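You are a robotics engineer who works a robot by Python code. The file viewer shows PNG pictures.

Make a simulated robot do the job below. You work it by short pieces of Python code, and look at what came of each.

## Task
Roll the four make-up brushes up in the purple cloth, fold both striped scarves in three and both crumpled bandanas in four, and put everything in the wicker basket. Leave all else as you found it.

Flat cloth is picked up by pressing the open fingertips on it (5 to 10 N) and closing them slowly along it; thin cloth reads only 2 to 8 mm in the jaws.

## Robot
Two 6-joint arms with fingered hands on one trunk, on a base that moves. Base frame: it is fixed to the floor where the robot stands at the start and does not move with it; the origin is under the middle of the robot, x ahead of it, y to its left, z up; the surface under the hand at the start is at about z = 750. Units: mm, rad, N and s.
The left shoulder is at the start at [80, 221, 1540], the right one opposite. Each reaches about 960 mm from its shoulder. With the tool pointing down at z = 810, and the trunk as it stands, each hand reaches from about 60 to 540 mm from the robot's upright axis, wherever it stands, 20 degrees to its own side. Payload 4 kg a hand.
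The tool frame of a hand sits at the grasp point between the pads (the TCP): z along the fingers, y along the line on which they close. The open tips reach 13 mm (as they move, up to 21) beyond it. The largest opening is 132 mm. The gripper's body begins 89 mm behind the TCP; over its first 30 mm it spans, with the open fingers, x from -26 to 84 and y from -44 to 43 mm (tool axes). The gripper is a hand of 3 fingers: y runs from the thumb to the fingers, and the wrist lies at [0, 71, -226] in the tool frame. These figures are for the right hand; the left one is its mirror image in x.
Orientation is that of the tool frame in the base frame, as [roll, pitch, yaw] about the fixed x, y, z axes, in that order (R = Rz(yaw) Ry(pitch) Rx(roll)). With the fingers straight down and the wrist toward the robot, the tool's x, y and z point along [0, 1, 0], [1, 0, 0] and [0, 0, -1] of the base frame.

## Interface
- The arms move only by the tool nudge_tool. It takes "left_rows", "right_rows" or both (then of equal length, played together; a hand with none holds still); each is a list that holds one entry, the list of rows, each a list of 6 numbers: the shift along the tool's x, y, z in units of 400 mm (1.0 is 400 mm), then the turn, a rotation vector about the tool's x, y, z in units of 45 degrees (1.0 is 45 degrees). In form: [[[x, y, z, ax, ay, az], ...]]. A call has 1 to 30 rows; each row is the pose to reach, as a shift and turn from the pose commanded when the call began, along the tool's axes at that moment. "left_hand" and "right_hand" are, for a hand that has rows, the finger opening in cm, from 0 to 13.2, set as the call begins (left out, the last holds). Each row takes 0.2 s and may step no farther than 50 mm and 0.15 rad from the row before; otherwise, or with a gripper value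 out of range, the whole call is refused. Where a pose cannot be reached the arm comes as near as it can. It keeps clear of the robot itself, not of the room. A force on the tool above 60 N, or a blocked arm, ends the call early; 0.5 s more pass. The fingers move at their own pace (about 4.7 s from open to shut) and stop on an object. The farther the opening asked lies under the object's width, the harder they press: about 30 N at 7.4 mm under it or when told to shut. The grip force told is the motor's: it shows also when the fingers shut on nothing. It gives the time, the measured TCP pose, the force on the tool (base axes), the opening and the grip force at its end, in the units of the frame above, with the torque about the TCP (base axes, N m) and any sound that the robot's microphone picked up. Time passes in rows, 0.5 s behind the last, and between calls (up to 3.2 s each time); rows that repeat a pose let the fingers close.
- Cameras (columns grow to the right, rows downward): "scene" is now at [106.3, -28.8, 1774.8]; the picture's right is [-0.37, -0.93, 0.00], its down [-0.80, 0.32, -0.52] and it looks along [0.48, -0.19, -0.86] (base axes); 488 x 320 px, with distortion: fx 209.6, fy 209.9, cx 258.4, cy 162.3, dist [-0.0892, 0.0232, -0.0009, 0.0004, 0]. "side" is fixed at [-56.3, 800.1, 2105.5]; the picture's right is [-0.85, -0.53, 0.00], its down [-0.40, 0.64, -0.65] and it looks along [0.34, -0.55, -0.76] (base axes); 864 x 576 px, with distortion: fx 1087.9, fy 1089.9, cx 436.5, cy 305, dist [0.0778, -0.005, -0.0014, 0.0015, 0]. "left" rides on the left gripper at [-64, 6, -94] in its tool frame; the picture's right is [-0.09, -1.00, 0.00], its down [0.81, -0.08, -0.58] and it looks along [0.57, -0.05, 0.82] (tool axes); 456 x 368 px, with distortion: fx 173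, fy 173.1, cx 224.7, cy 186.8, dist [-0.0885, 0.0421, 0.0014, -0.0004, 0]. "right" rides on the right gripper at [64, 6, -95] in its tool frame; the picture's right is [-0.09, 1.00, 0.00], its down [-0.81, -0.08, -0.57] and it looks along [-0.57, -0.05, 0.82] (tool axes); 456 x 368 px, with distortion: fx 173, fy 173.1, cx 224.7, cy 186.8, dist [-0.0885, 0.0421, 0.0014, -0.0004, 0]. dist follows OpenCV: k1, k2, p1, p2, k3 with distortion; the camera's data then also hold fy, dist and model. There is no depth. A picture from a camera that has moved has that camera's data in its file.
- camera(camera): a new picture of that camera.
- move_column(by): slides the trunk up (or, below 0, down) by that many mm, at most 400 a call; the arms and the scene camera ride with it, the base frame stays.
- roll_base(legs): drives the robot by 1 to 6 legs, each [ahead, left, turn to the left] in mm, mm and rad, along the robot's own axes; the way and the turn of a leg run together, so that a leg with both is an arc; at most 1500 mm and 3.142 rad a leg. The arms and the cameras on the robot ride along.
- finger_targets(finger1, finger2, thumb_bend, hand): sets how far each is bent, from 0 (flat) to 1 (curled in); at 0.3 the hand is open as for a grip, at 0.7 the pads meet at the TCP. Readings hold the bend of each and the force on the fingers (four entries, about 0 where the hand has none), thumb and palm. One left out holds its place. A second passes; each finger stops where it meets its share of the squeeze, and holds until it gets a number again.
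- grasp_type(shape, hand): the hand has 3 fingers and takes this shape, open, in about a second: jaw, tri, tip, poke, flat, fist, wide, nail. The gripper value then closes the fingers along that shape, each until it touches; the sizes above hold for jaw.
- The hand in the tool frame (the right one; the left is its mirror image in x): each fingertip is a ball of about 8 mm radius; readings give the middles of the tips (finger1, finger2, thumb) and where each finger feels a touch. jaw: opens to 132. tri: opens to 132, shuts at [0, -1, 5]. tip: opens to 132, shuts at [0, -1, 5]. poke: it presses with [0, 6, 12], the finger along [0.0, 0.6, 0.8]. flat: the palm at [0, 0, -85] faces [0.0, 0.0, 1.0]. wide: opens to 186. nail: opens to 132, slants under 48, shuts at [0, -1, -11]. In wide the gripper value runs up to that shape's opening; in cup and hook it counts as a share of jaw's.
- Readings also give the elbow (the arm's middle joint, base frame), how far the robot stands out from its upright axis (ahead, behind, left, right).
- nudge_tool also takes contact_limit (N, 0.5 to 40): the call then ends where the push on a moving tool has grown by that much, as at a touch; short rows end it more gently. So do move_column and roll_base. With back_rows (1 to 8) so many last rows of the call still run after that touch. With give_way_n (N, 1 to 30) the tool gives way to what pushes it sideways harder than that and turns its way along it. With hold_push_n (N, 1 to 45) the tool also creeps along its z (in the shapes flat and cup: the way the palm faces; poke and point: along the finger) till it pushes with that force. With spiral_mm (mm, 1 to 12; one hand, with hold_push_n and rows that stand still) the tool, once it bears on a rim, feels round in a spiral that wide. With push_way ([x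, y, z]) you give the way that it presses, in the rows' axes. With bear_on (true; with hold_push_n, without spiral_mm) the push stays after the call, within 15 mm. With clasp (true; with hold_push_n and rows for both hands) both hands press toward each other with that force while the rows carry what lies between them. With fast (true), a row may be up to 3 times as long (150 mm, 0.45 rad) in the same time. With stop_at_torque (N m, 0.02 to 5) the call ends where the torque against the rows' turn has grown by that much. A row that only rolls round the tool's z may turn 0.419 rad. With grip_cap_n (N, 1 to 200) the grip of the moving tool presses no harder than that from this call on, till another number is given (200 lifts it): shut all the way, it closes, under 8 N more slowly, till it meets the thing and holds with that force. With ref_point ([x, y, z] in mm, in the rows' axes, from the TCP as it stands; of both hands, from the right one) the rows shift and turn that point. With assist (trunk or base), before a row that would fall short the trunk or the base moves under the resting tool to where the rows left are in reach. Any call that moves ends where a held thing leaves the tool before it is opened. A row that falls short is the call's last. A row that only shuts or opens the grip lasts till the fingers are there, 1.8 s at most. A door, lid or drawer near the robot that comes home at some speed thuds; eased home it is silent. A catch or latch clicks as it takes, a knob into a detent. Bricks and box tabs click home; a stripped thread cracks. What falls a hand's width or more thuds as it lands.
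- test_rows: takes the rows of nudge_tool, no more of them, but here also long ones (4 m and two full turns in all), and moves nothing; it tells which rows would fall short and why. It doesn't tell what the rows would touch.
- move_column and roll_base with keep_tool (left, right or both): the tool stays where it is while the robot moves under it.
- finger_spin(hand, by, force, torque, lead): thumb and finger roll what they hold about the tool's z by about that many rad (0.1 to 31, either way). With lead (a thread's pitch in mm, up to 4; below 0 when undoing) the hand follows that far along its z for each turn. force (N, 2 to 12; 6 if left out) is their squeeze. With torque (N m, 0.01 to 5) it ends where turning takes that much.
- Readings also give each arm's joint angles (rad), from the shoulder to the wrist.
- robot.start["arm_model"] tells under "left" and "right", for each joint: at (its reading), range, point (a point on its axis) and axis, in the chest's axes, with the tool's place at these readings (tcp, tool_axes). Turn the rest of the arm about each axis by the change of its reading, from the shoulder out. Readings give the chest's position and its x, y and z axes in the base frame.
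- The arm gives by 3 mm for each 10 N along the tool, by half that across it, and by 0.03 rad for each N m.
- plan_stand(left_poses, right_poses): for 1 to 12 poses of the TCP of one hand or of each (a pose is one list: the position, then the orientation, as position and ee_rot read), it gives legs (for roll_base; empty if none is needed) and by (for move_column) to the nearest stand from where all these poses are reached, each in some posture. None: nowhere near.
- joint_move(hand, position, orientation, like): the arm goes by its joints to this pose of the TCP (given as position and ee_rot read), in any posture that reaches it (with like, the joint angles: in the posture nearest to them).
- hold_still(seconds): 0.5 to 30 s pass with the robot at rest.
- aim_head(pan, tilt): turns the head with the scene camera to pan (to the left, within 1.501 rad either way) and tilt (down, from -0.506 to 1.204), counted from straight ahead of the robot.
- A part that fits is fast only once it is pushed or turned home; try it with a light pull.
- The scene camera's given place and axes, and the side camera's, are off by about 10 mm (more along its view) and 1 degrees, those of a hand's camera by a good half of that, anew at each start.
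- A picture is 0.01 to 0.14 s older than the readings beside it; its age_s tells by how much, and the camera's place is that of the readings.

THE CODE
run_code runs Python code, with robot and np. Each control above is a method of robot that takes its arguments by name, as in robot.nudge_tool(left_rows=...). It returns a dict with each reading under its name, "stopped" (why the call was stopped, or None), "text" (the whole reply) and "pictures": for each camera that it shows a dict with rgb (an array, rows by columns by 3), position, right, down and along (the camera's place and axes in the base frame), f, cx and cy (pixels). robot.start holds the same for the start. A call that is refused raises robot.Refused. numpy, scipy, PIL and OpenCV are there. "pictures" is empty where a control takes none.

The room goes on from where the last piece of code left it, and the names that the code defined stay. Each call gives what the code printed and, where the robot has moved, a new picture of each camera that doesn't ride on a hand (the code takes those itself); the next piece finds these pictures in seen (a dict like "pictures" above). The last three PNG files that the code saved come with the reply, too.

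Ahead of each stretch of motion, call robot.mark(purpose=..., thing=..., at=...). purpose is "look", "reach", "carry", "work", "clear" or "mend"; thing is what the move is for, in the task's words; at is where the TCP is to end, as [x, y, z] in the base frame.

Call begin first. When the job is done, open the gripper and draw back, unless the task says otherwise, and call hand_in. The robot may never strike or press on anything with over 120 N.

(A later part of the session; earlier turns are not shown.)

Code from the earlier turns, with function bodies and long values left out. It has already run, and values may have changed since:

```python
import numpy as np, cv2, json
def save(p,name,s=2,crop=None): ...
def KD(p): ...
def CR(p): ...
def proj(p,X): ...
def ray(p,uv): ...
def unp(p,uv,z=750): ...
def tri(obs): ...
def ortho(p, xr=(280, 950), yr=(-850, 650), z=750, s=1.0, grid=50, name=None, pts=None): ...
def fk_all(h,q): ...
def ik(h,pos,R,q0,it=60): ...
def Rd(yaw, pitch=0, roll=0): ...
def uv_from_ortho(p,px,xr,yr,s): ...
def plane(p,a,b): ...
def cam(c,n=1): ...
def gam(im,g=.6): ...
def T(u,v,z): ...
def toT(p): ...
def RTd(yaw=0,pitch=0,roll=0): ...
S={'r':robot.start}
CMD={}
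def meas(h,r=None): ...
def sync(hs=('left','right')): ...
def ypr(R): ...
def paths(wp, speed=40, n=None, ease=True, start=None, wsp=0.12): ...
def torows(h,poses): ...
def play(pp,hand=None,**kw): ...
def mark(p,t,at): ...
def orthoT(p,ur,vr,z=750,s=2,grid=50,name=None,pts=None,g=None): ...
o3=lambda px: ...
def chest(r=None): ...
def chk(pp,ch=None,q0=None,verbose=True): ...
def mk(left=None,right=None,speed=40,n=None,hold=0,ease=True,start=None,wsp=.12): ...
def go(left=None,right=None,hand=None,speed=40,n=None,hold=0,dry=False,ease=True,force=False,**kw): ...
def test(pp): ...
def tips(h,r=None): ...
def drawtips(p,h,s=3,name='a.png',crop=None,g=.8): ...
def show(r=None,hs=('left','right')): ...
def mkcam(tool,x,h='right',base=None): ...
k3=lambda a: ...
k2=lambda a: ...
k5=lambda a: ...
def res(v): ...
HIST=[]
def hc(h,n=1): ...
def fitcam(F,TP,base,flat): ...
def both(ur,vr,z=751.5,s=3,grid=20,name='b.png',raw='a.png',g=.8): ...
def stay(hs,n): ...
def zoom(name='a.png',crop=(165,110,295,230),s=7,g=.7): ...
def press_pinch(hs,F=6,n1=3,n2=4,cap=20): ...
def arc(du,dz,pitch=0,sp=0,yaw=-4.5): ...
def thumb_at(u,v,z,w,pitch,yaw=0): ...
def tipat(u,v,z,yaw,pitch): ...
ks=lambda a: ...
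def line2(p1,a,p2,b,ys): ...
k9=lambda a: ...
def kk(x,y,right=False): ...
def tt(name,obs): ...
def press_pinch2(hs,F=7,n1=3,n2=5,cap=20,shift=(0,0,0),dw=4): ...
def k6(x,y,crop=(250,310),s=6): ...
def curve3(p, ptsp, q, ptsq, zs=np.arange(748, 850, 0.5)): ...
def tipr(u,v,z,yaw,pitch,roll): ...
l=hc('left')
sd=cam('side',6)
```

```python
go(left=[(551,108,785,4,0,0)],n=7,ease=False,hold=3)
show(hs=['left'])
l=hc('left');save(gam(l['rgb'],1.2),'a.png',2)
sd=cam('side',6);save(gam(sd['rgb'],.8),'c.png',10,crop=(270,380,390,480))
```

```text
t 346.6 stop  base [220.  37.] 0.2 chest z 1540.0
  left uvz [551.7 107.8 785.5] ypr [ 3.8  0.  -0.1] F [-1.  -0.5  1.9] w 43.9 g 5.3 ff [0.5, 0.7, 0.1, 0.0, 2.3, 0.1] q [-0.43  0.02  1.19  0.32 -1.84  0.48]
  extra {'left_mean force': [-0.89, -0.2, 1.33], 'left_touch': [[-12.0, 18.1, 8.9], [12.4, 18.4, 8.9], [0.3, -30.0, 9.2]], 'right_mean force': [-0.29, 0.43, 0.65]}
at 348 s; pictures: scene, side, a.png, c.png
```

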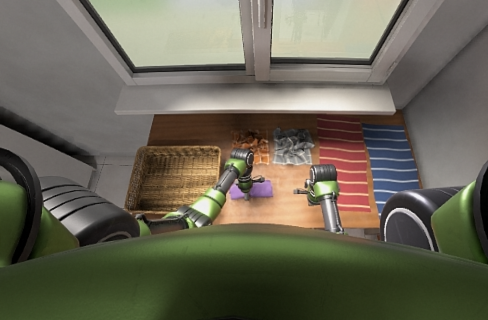

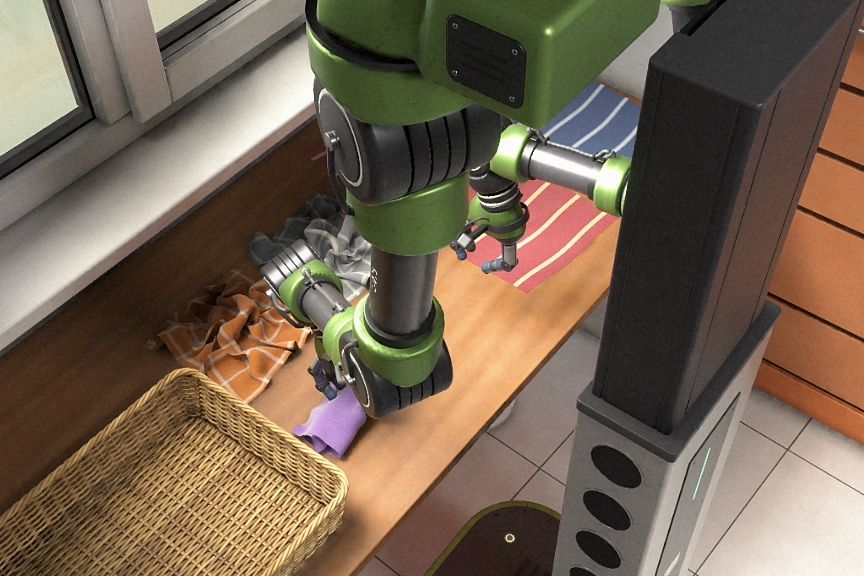

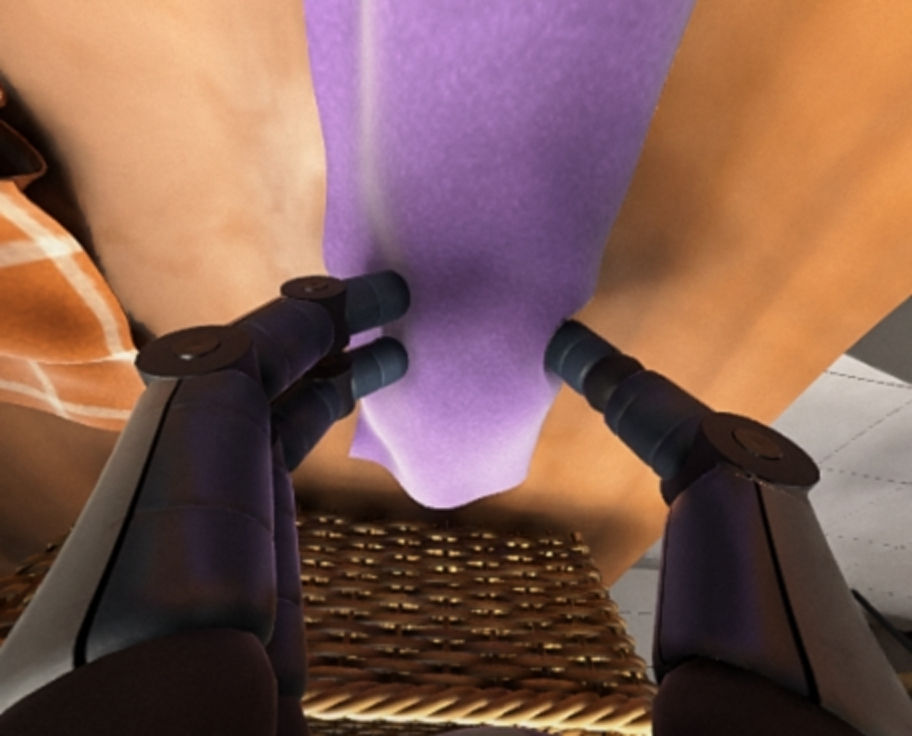

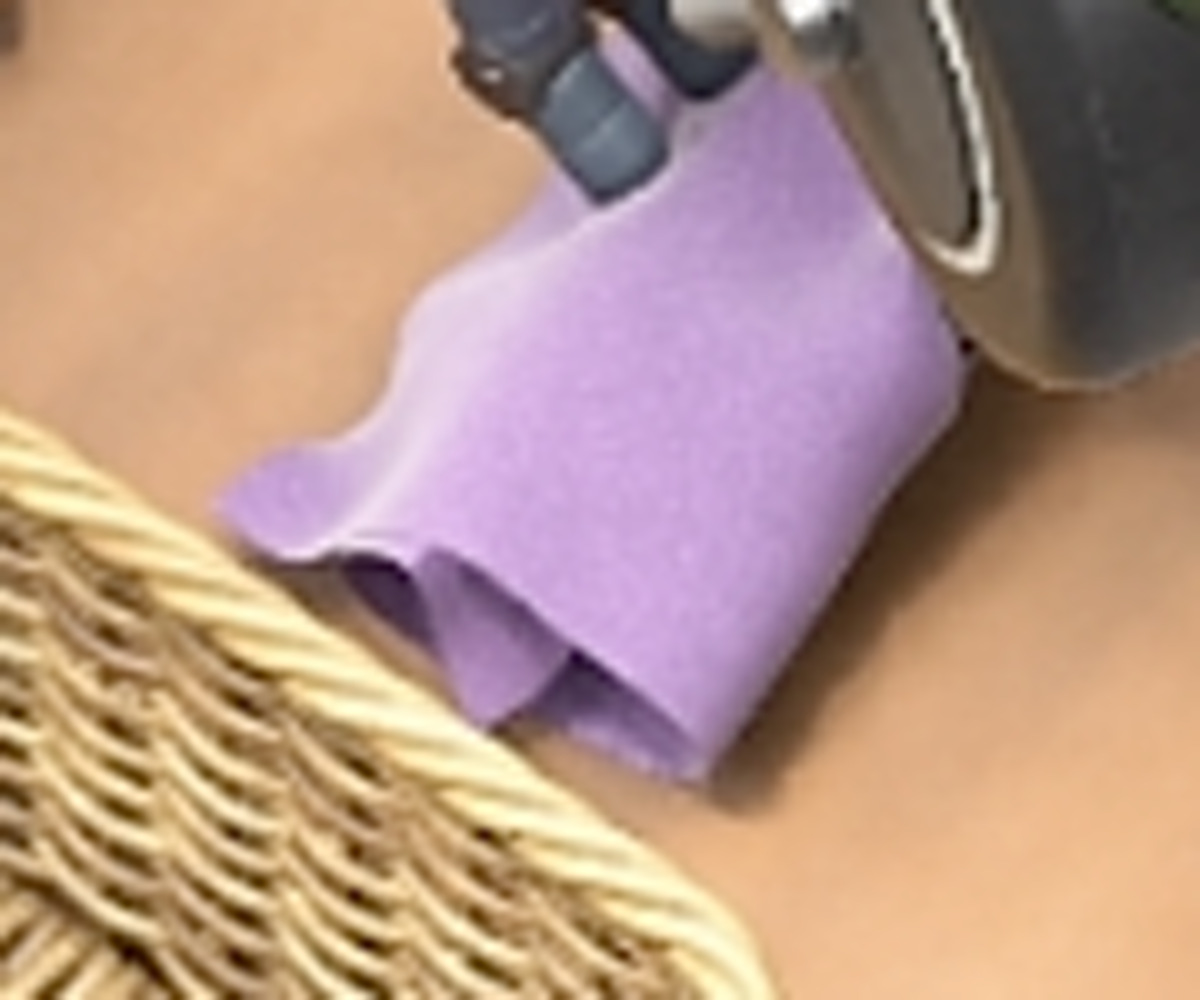

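```python
go(left=[(549,108,793,4,0,0)],n=8,ease=False,hold=5,hand={'left':0},grip_cap_n=20)
show(hs=['left'])
l=hc('left');save(gam(l['rgb'],1.2),'a.png',2)
sd=cam('side',6);save(gam(sd['rgb'],.8),'c.png',10,crop=(270,380,390,480))
```

```text
t 354.0 stop  base [220.  37.] 0.2 chest z 1539.9
  left uvz [549.5 108.5 792.9] ypr [ 3.8  0.  -0.1] F [-0.1 -1.1 -0.2] w 10.9 g 14.2 ff [0.1, 0.0, 0.0, 0.0, 0.0, 0.0] q [-0.43  0.01  1.24  0.32 -1.86  0.49]
  extra {'left_mean force': [0.47, -0.55, 0.72], 'right_mean force': [-0.31, 0.43, 0.62]}
at 355 s; pictures: scene, side, a.png, c.png
```

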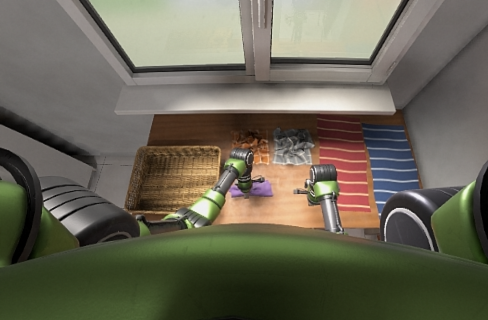

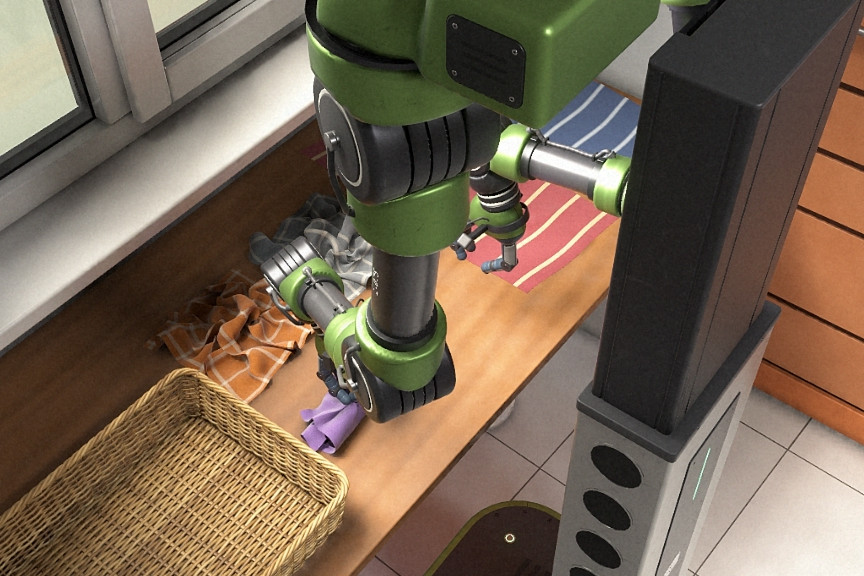

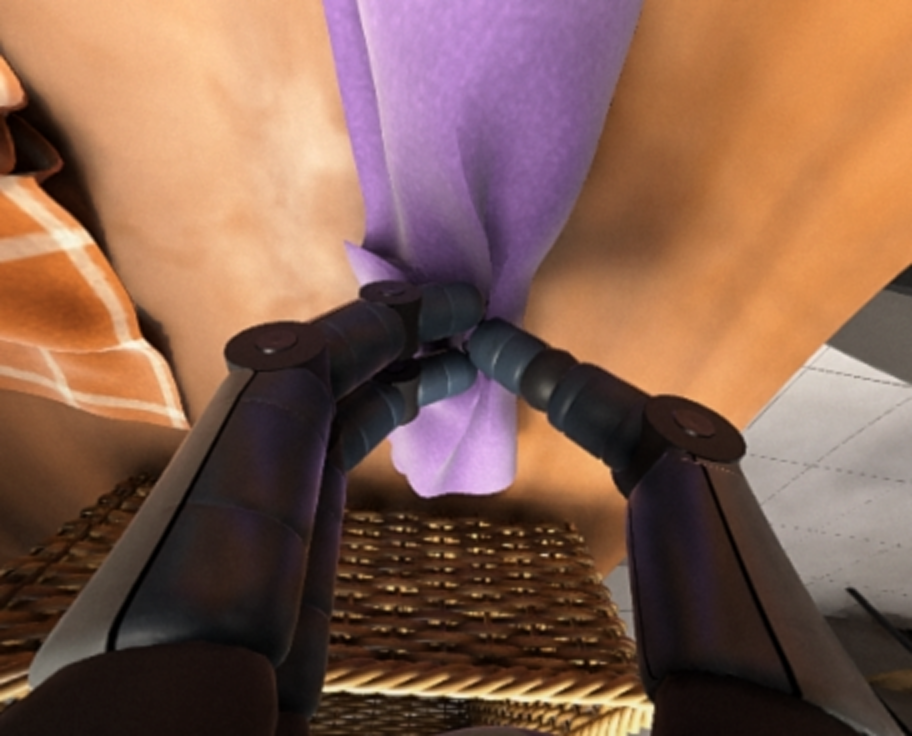

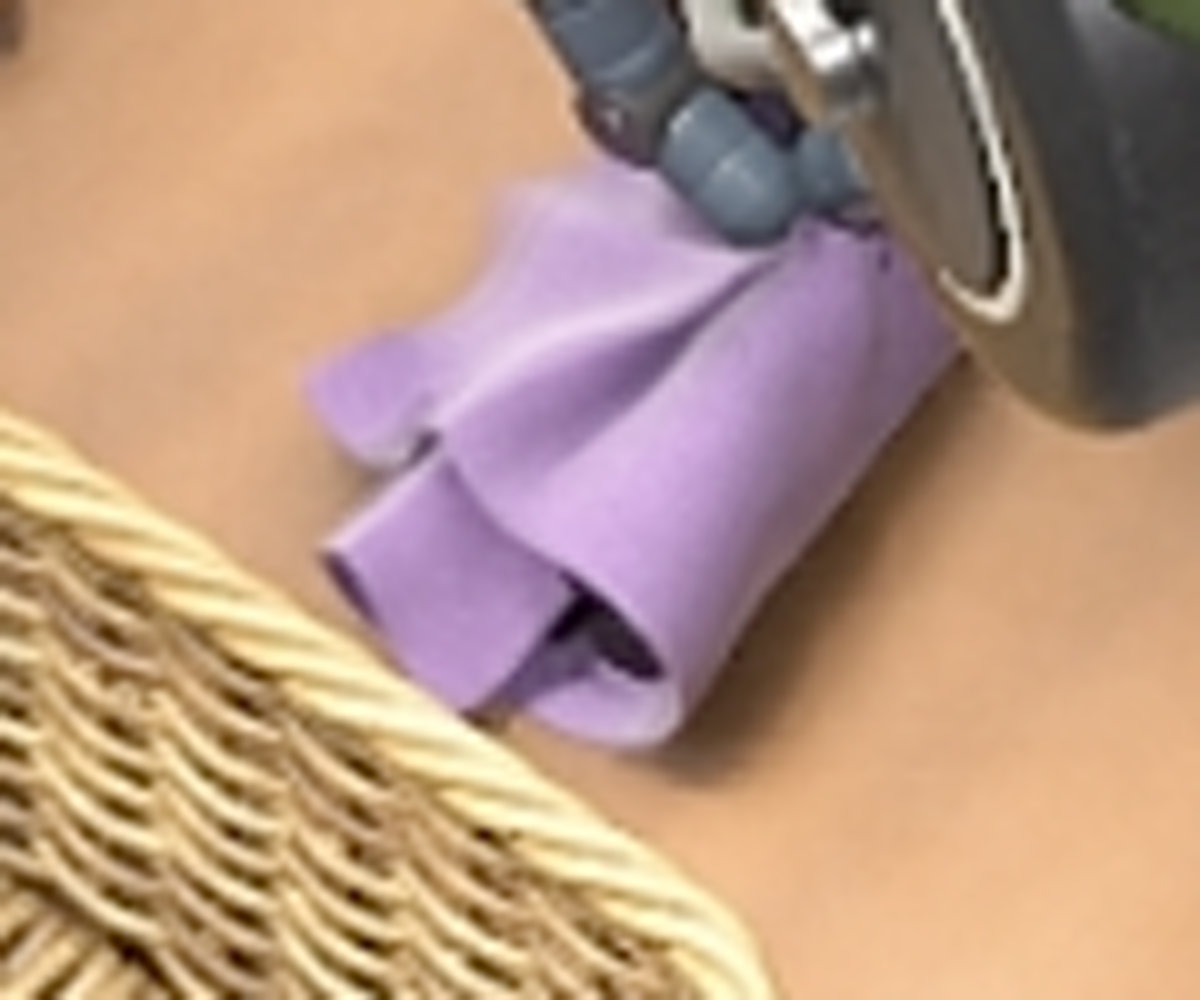

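```python
import inspect
show()
both(None,None)
```

```text
t 354.0 stop  base [220.  37.] 0.2 chest z 1539.9
  left uvz [549.5 108.5 792.9] ypr [ 3.8  0.  -0.1] F [-0.1 -1.1 -0.2] w 10.9 g 14.2 ff [0.1, 0.0, 0.0, 0.0, 0.0, 0.0] q [-0.43  0.01  1.24  0.32 -1.86  0.49]
  right uvz [ 519.1 -171.   869.8] ypr [-0.1 17.6 -0.2] F [-0.1  0.3  0.8] w 23.3 g 0.1 ff [0.0, 0.0, 0.0, 0.1, 0.0, 0.0] q [-0.05 -0.42  1.88  0.02 -1.85  0.06]
  extra {'left_mean force': [0.47, -0.55, 0.72], 'right_mean force': [-0.31, 0.43, 0.62]}
at 355 s; pictures: a.png
```

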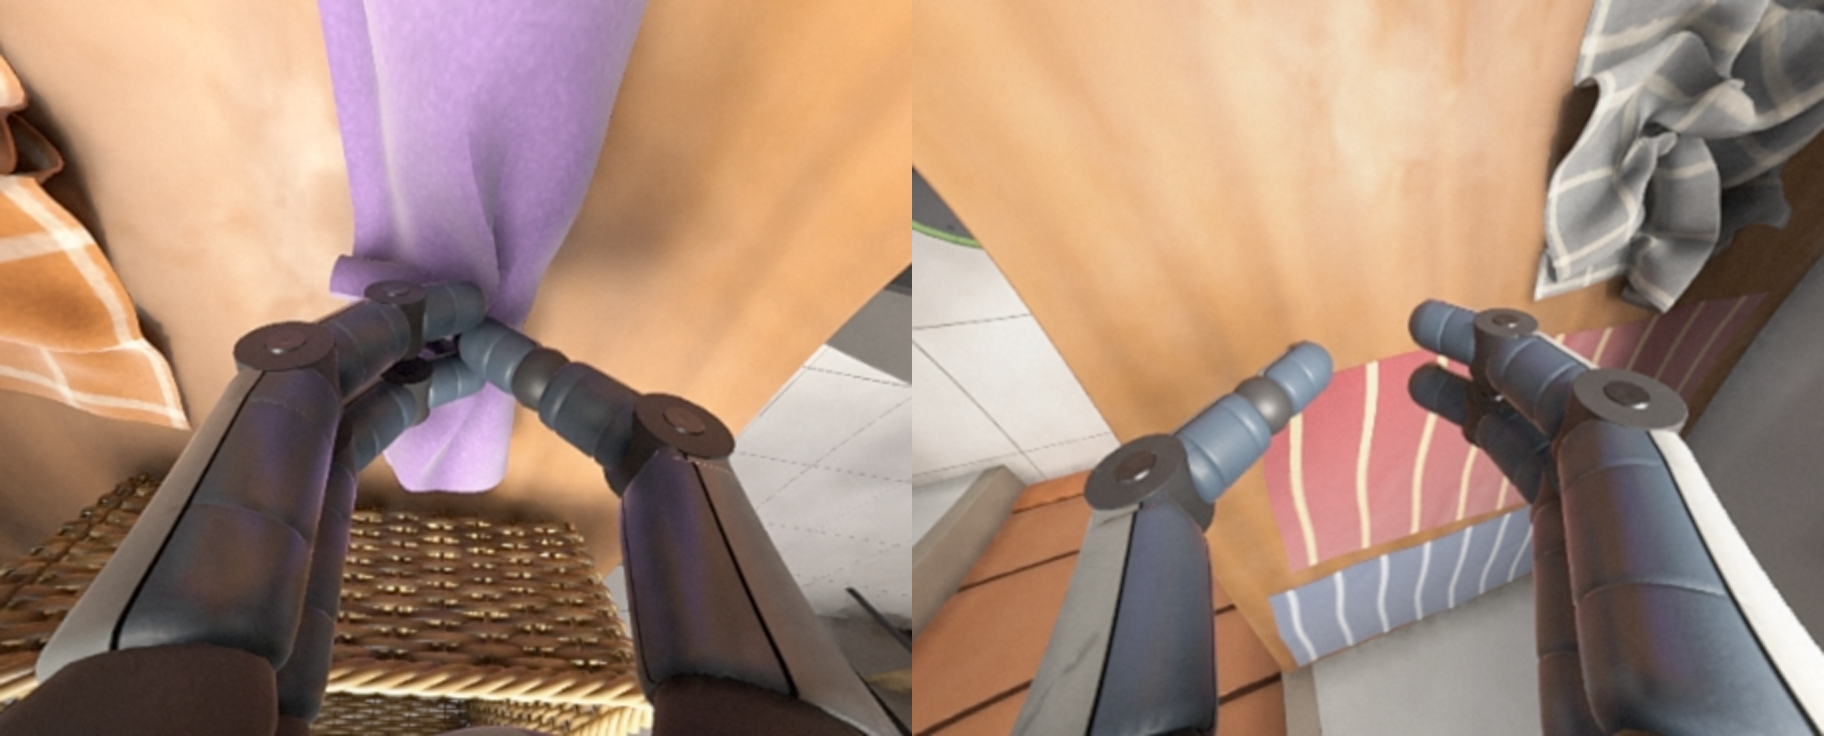

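```python
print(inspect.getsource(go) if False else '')
ps=cam('side',3); pc=cam('scene',3)
save(ps,'a.png',2)
save(ps,'b.png',8,(270,340,470,490))
save(pc,'c.png',3)
print(CMD)
```

```text
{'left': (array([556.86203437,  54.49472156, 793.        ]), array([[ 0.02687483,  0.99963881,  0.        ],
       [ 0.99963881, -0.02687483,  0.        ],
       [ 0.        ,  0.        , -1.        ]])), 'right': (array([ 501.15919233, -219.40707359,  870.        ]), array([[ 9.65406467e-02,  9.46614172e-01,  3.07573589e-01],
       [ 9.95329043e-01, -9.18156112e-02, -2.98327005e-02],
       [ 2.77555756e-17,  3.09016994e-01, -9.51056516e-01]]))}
at 355 s; pictures: a.png, b.png, c.png
```

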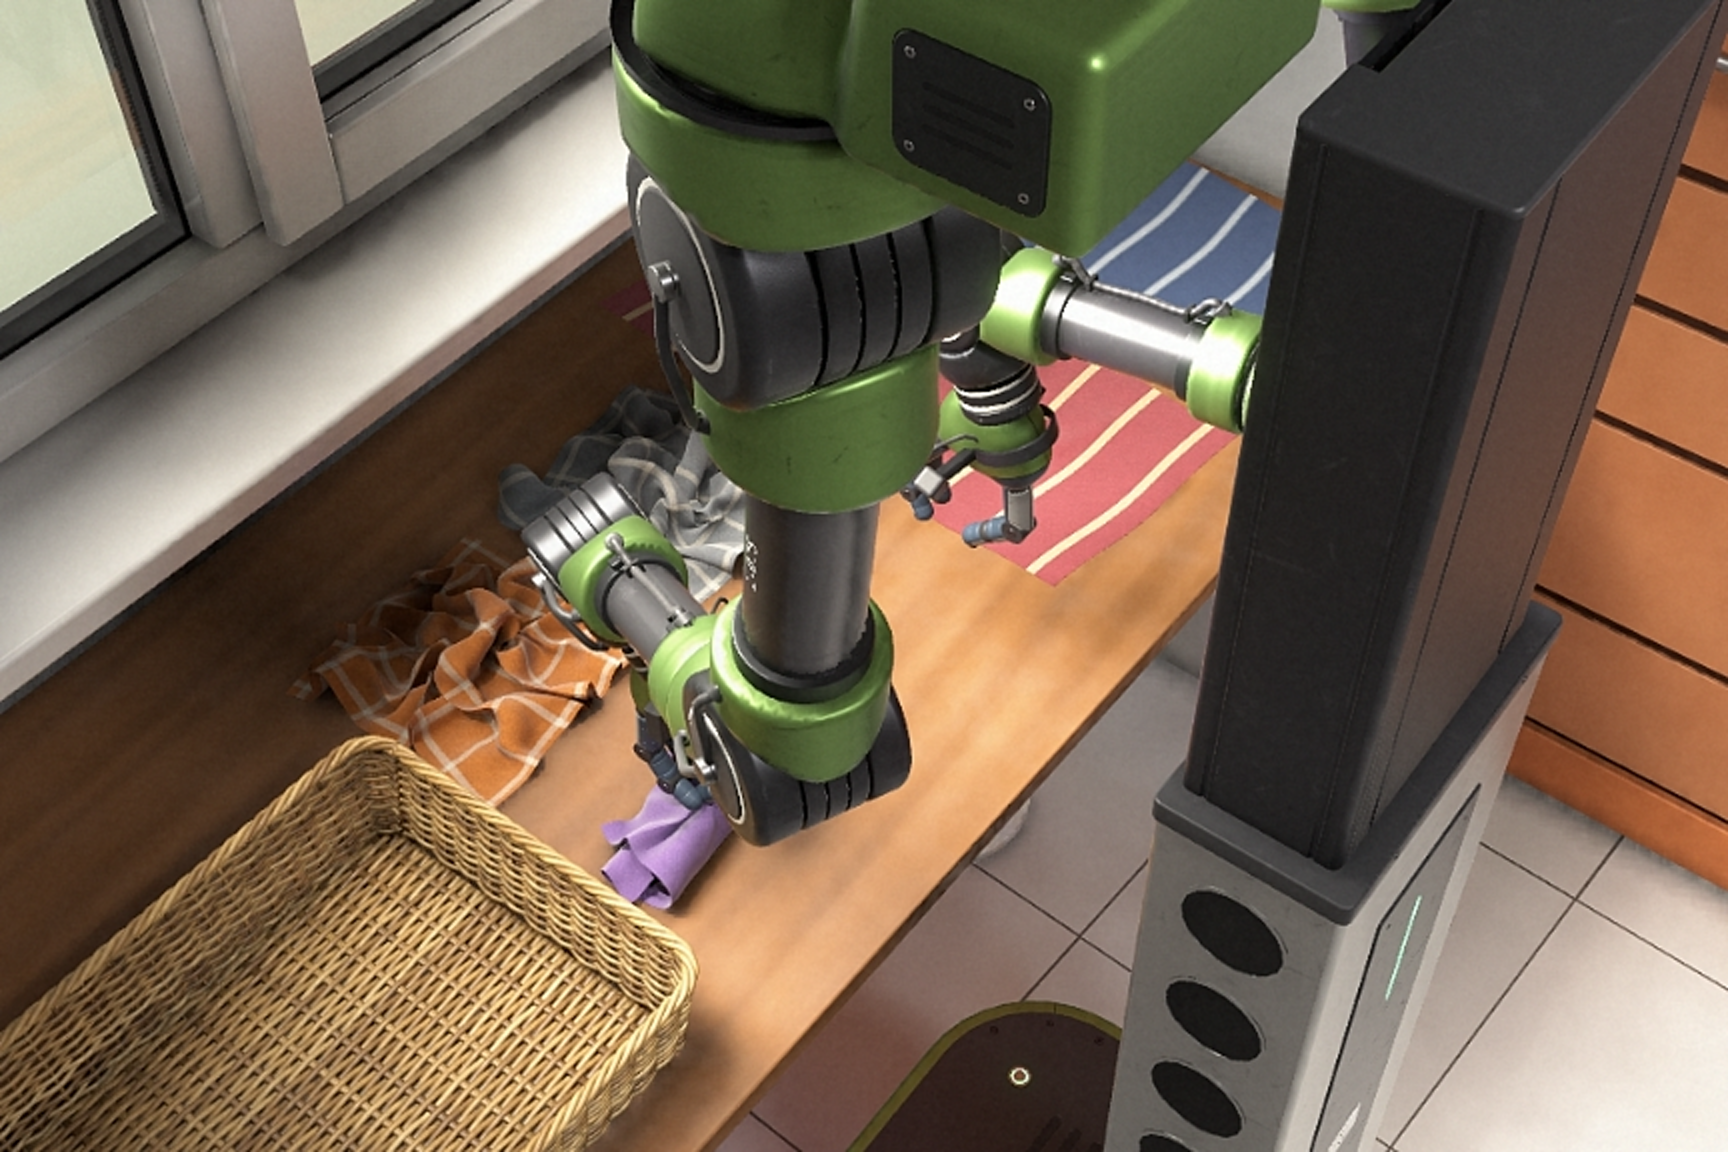

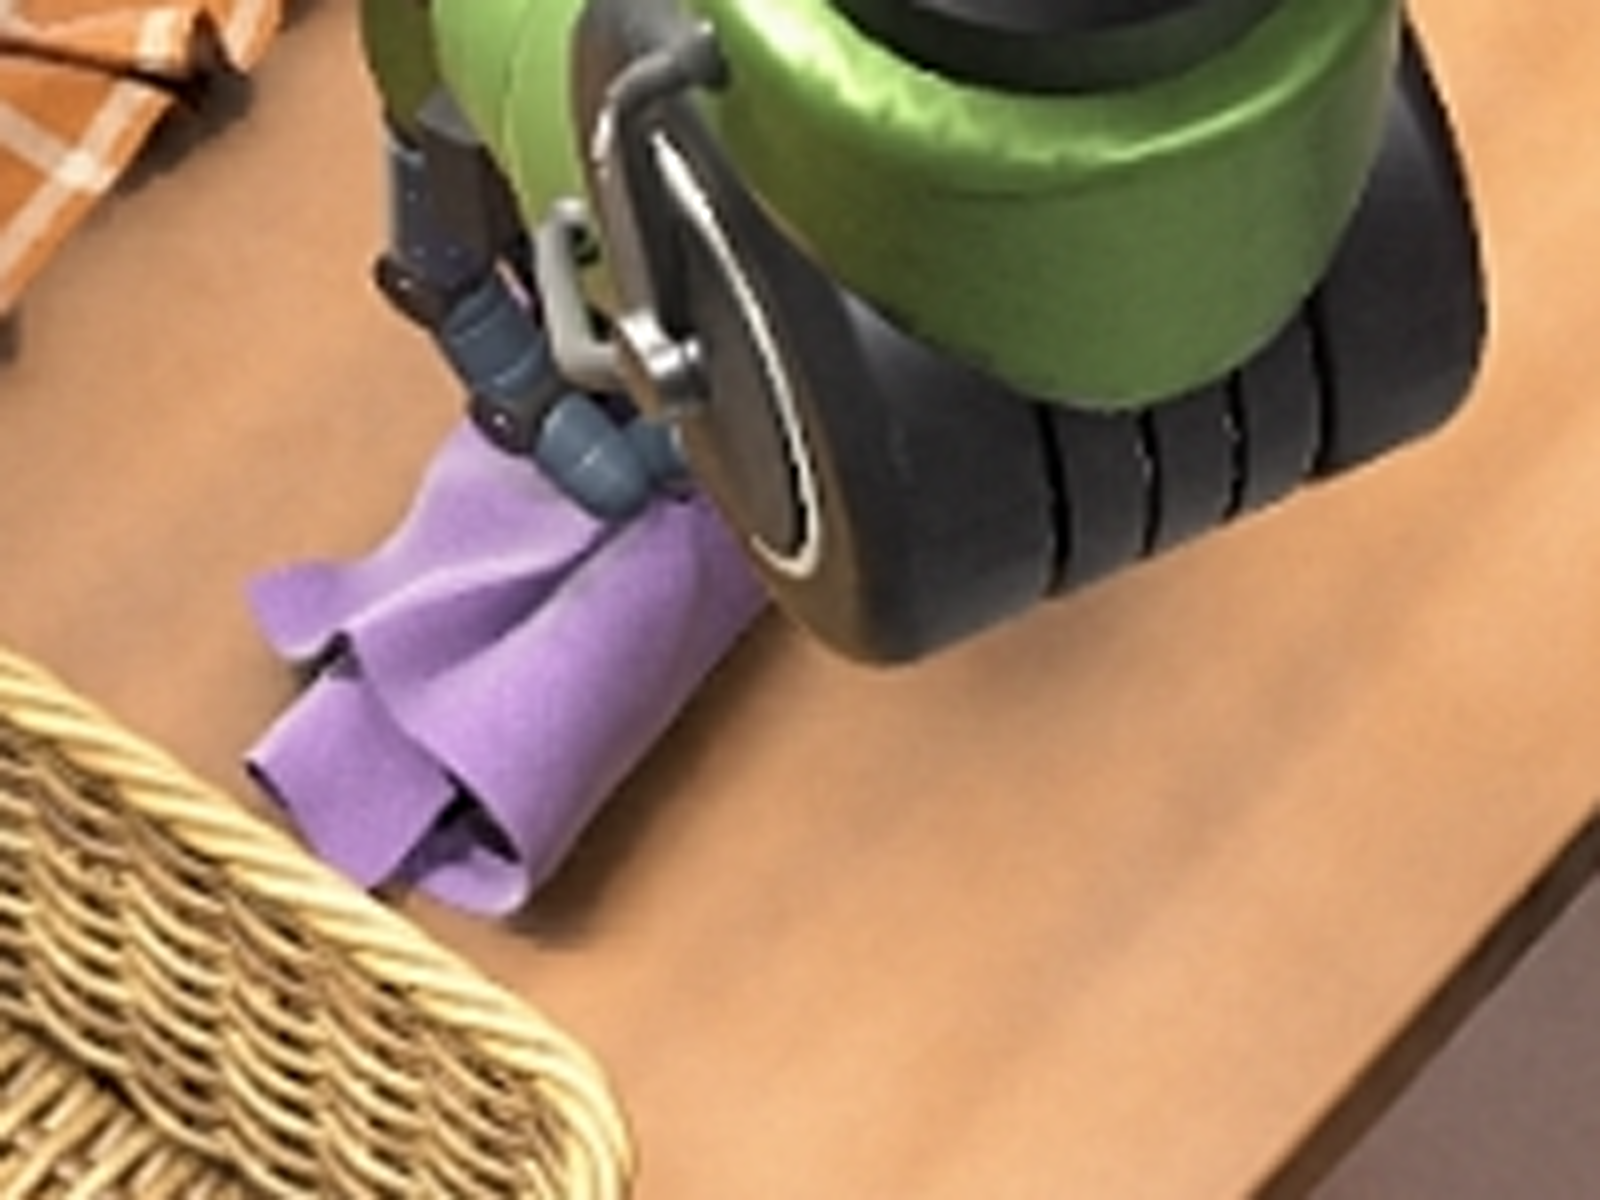

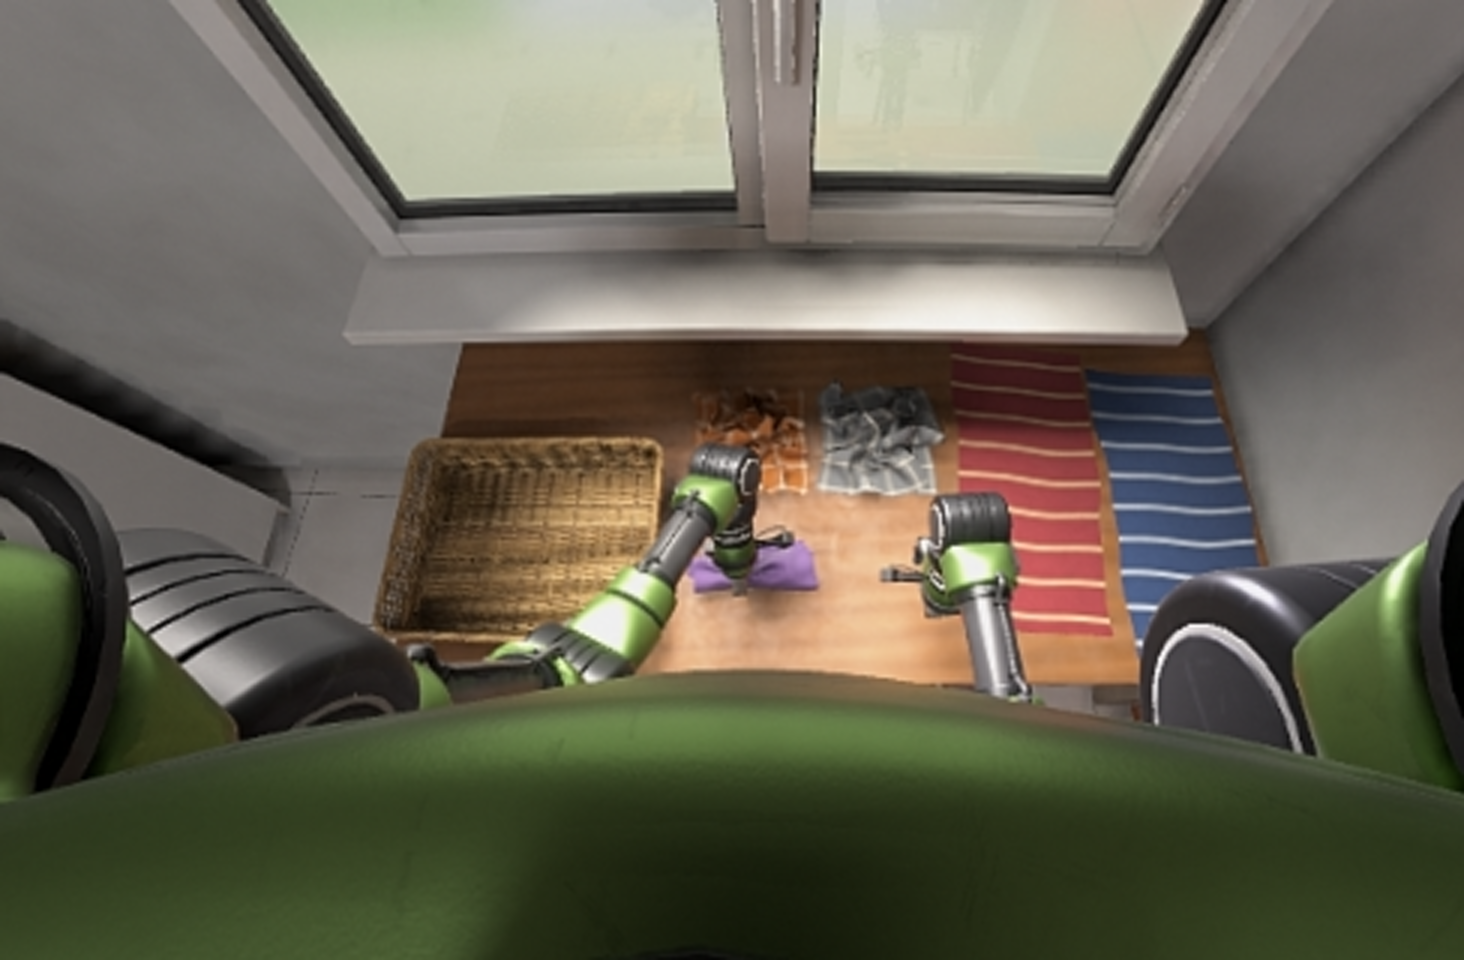

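```python
mark('work','purple cloth roll',(549.5,108.5,808))
r=go(left=[(549.5,108.5,808,3.8,0,0)],n=4,hold=2)
show(hs=['left'])
pl=hc('left'); ps=cam('side',2)
save(pl,'a.png',3); save(ps,'b.png',8,(270,340,470,490))
```

```text
t 356.6 stop  base [220.  37.] 0.2 chest z 1539.9
  left uvz [549.5 108.6 808. ] ypr [ 3.9  0.  -0.1] F [ 0.1  0.1 -1.4] w 4.0 g 20.6 ff [0.0, 0.0, 0.0, 0.0, 0.1, 0.0] q [-0.43 -0.01  1.3   0.33 -1.91  0.5 ]
  extra {'left_mean force': [-0.1, -0.08, -1.25], 'right_mean force': [-0.33, 0.44, 0.59]}
at 357 s; pictures: scene, side, a.png, b.png
```

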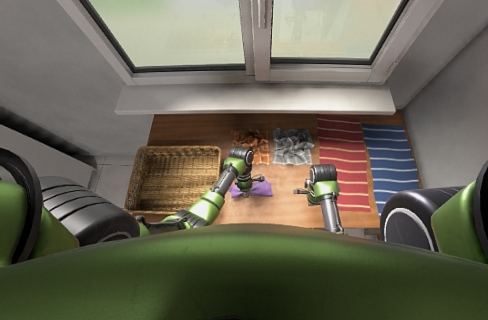

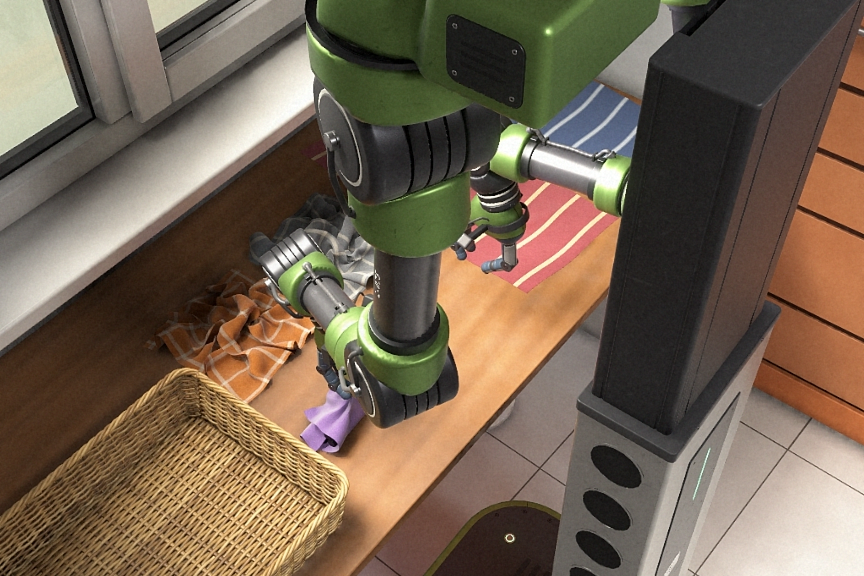

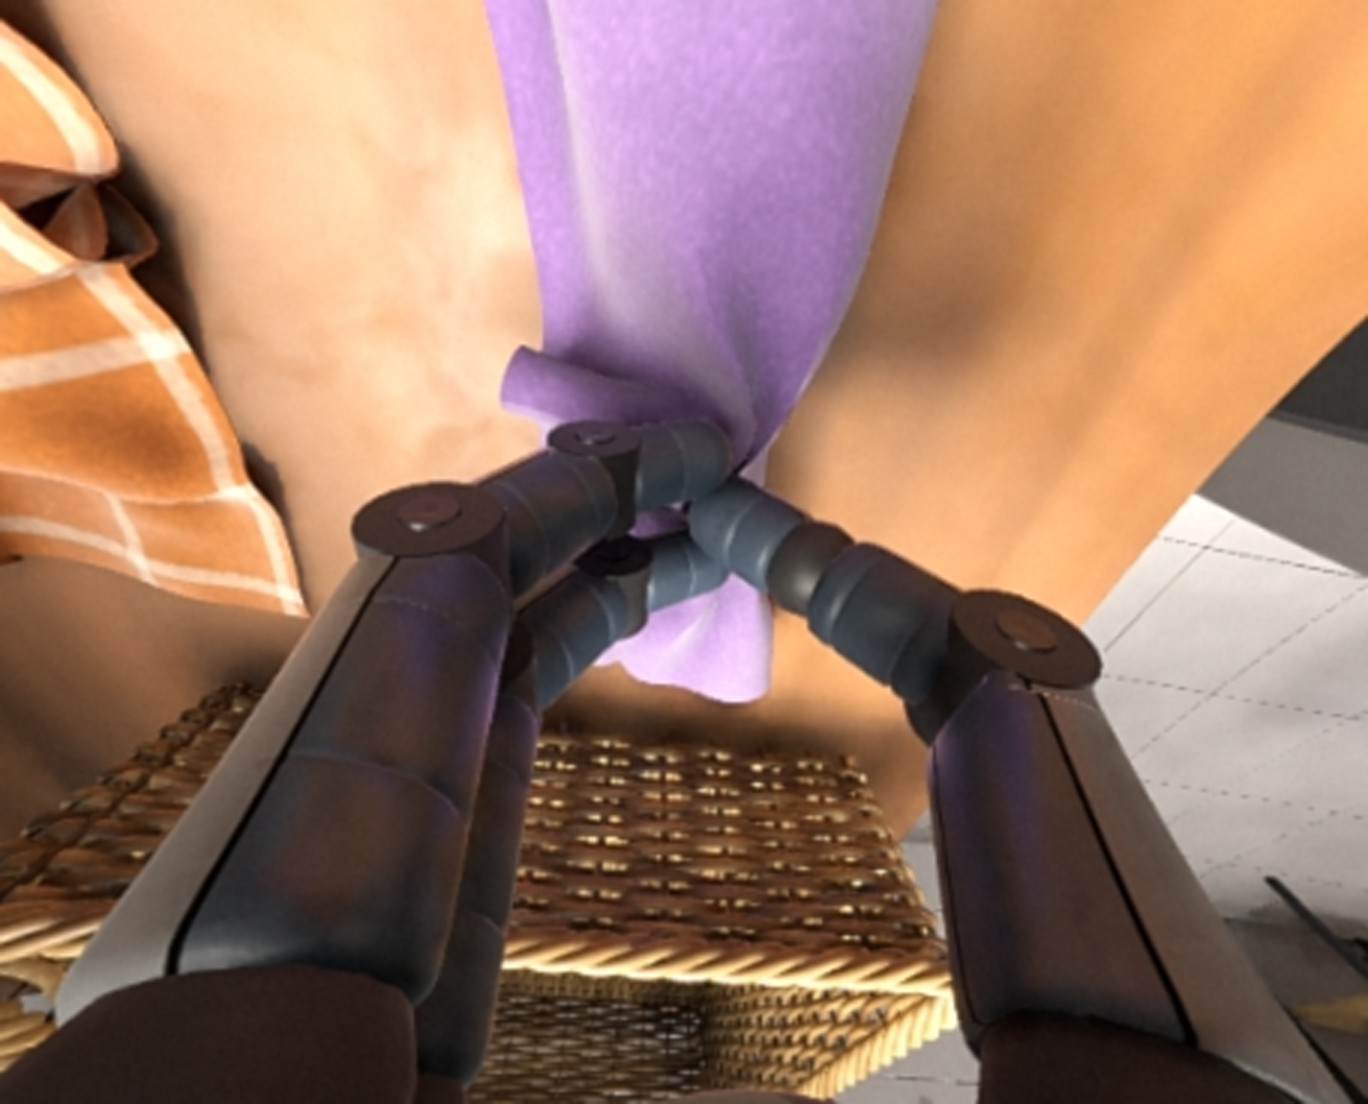

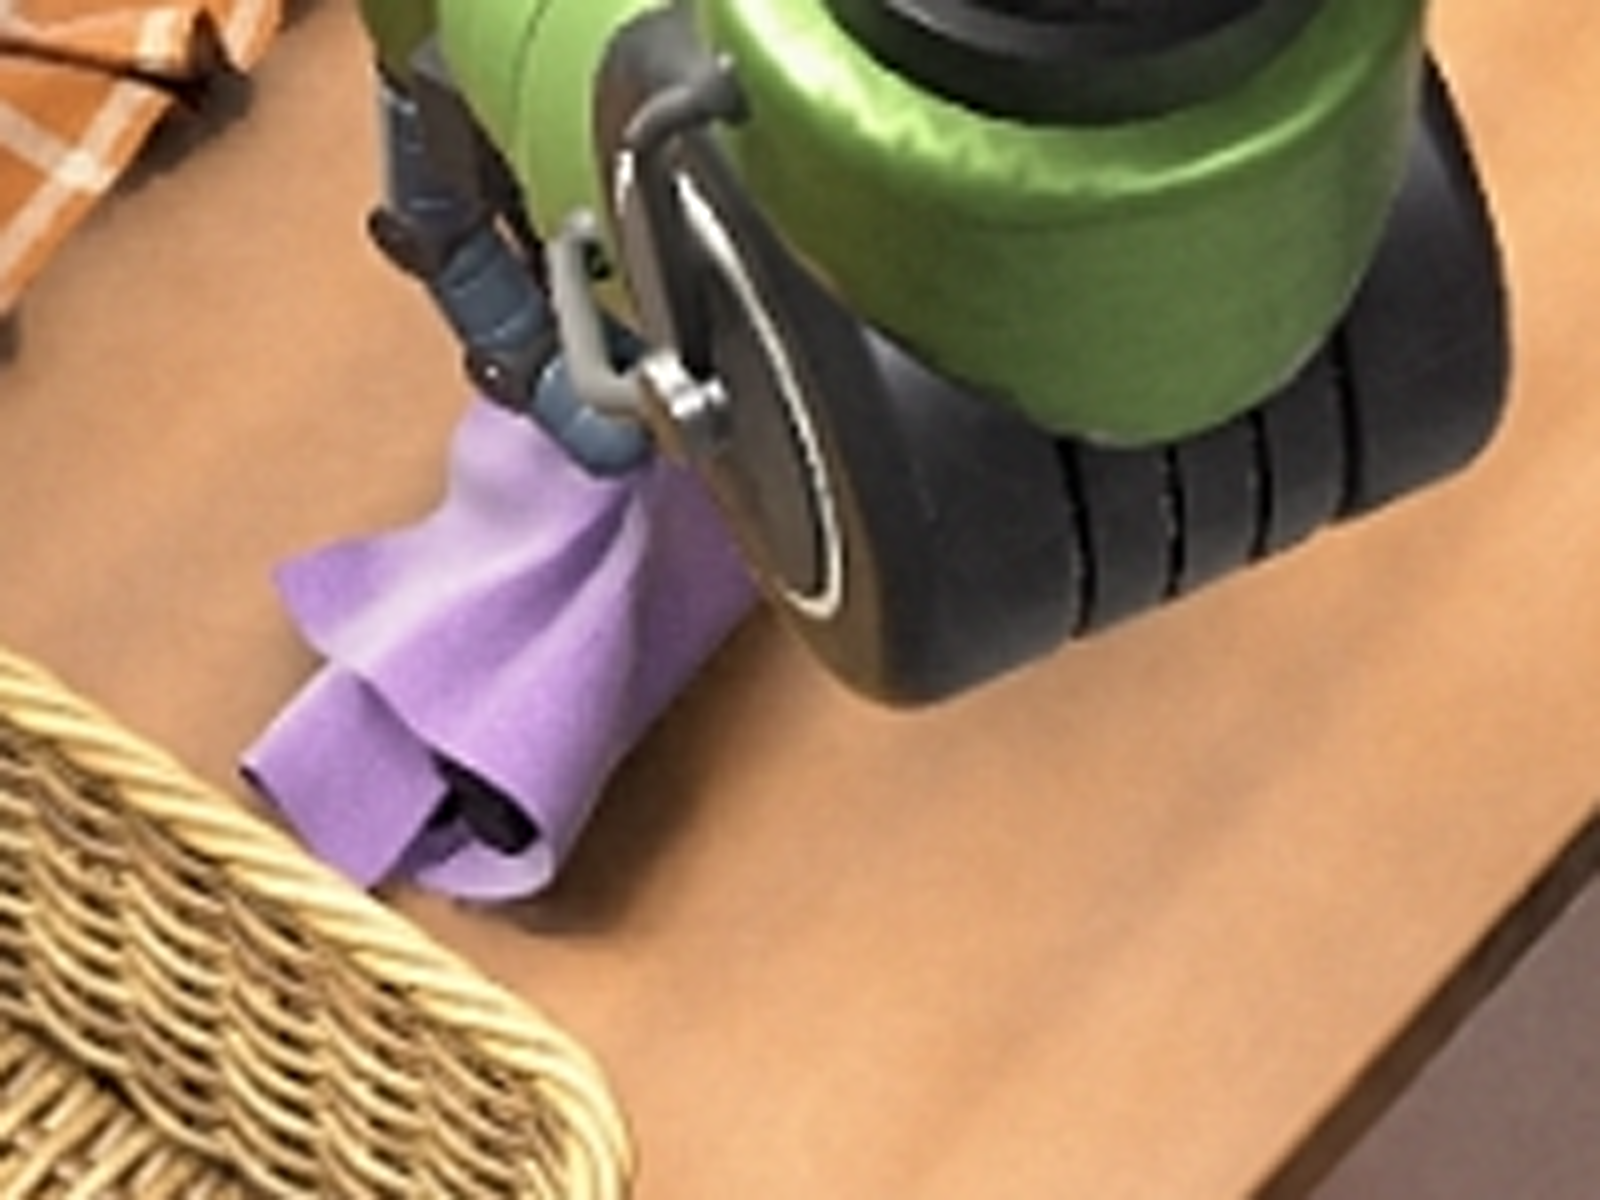

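```python
from PIL import Image, ImageDraw
L_=[(i,x) for i,x in enumerate(HIST) if x['hand']=='left'][-12:]
W_=Image.new('RGB',(456*4,368*3))
for k,(i,x) in enumerate(L_):
    im=Image.fromarray(np.asarray(x['rgb']).astype(np.uint8))
    tp=np.array(x['tips']); pos=x['tool'][0]
    d=ImageDraw.Draw(im); s=f"{i} uv {np.round(toT(pos),0)} z {pos[2]:.0f}"
    d.text((4,4),s,fill=(0,0,0)); print(s,np.round(tp,1).tolist())
    W_.paste(im,((k%4)*456,(k//4)*368))
W_.save('a.png')
```

```text
167 uv [550. 105. 794.] z 794 [[-12.1, 48.2, 5.9], [12.1, 48.3, 5.4], [-0.5, -49.0, 3.9]]
168 uv [553. 106. 768.] z 768 [[-13.0, 29.0, 5.9], [12.2, 29.7, 5.1], [0.2, -27.8, 2.4]]
169 uv [513. 105. 818.] z 818 [[-12.2, 26.8, 4.7], [11.5, 27.3, 5.2], [0.2, -27.8, 3.8]]
171 uv [513. 105. 818.] z 818 [[-12.2, 26.8, 4.7], [11.5, 27.3, 5.2], [0.2, -27.8, 3.8]]
172 uv [556. 106. 803.] z 803 [[-11.9, 30.1, 5.3], [11.5, 30.3, 5.3], [-0.8, -30.6, 3.4]]
174 uv [552. 108. 766.] z 766 [[-11.6, 32.3, 4.9], [11.4, 31.3, 4.8], [0.5, -41.4, 4.3]]
175 uv [552. 108. 775.] z 775 [[-11.0, 31.1, 5.1], [11.4, 31.3, 4.8], [0.4, -38.4, 4.2]]
176 uv [551. 108. 779.] z 779 [[-11.7, 30.0, 5.0], [12.2, 28.6, 4.4], [-0.2, -37.0, 4.0]]
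177 uv [552. 108. 786.] z 786 [[-11.7, 25.2, 5.7], [11.8, 25.1, 5.3], [0.0, -34.9, 4.0]]
178 uv [549. 108. 793.] z 793 [[-11.9, 4.6, 1.1], [11.6, 3.1, 1.6], [0.0, -11.1, -0.4]]
179 uv [549. 108. 793.] z 793 [[-11.9, 4.6, 1.1], [11.6, 3.1, 1.6], [0.0, -11.1, -0.4]]
181 uv [549. 109. 808.] z 808 [[-11.3, 1.7, 3.3], [11.5, -1.5, 1.8], [0.1, -6.8, 1.2]]
at 357 s; pictures: a.png
```

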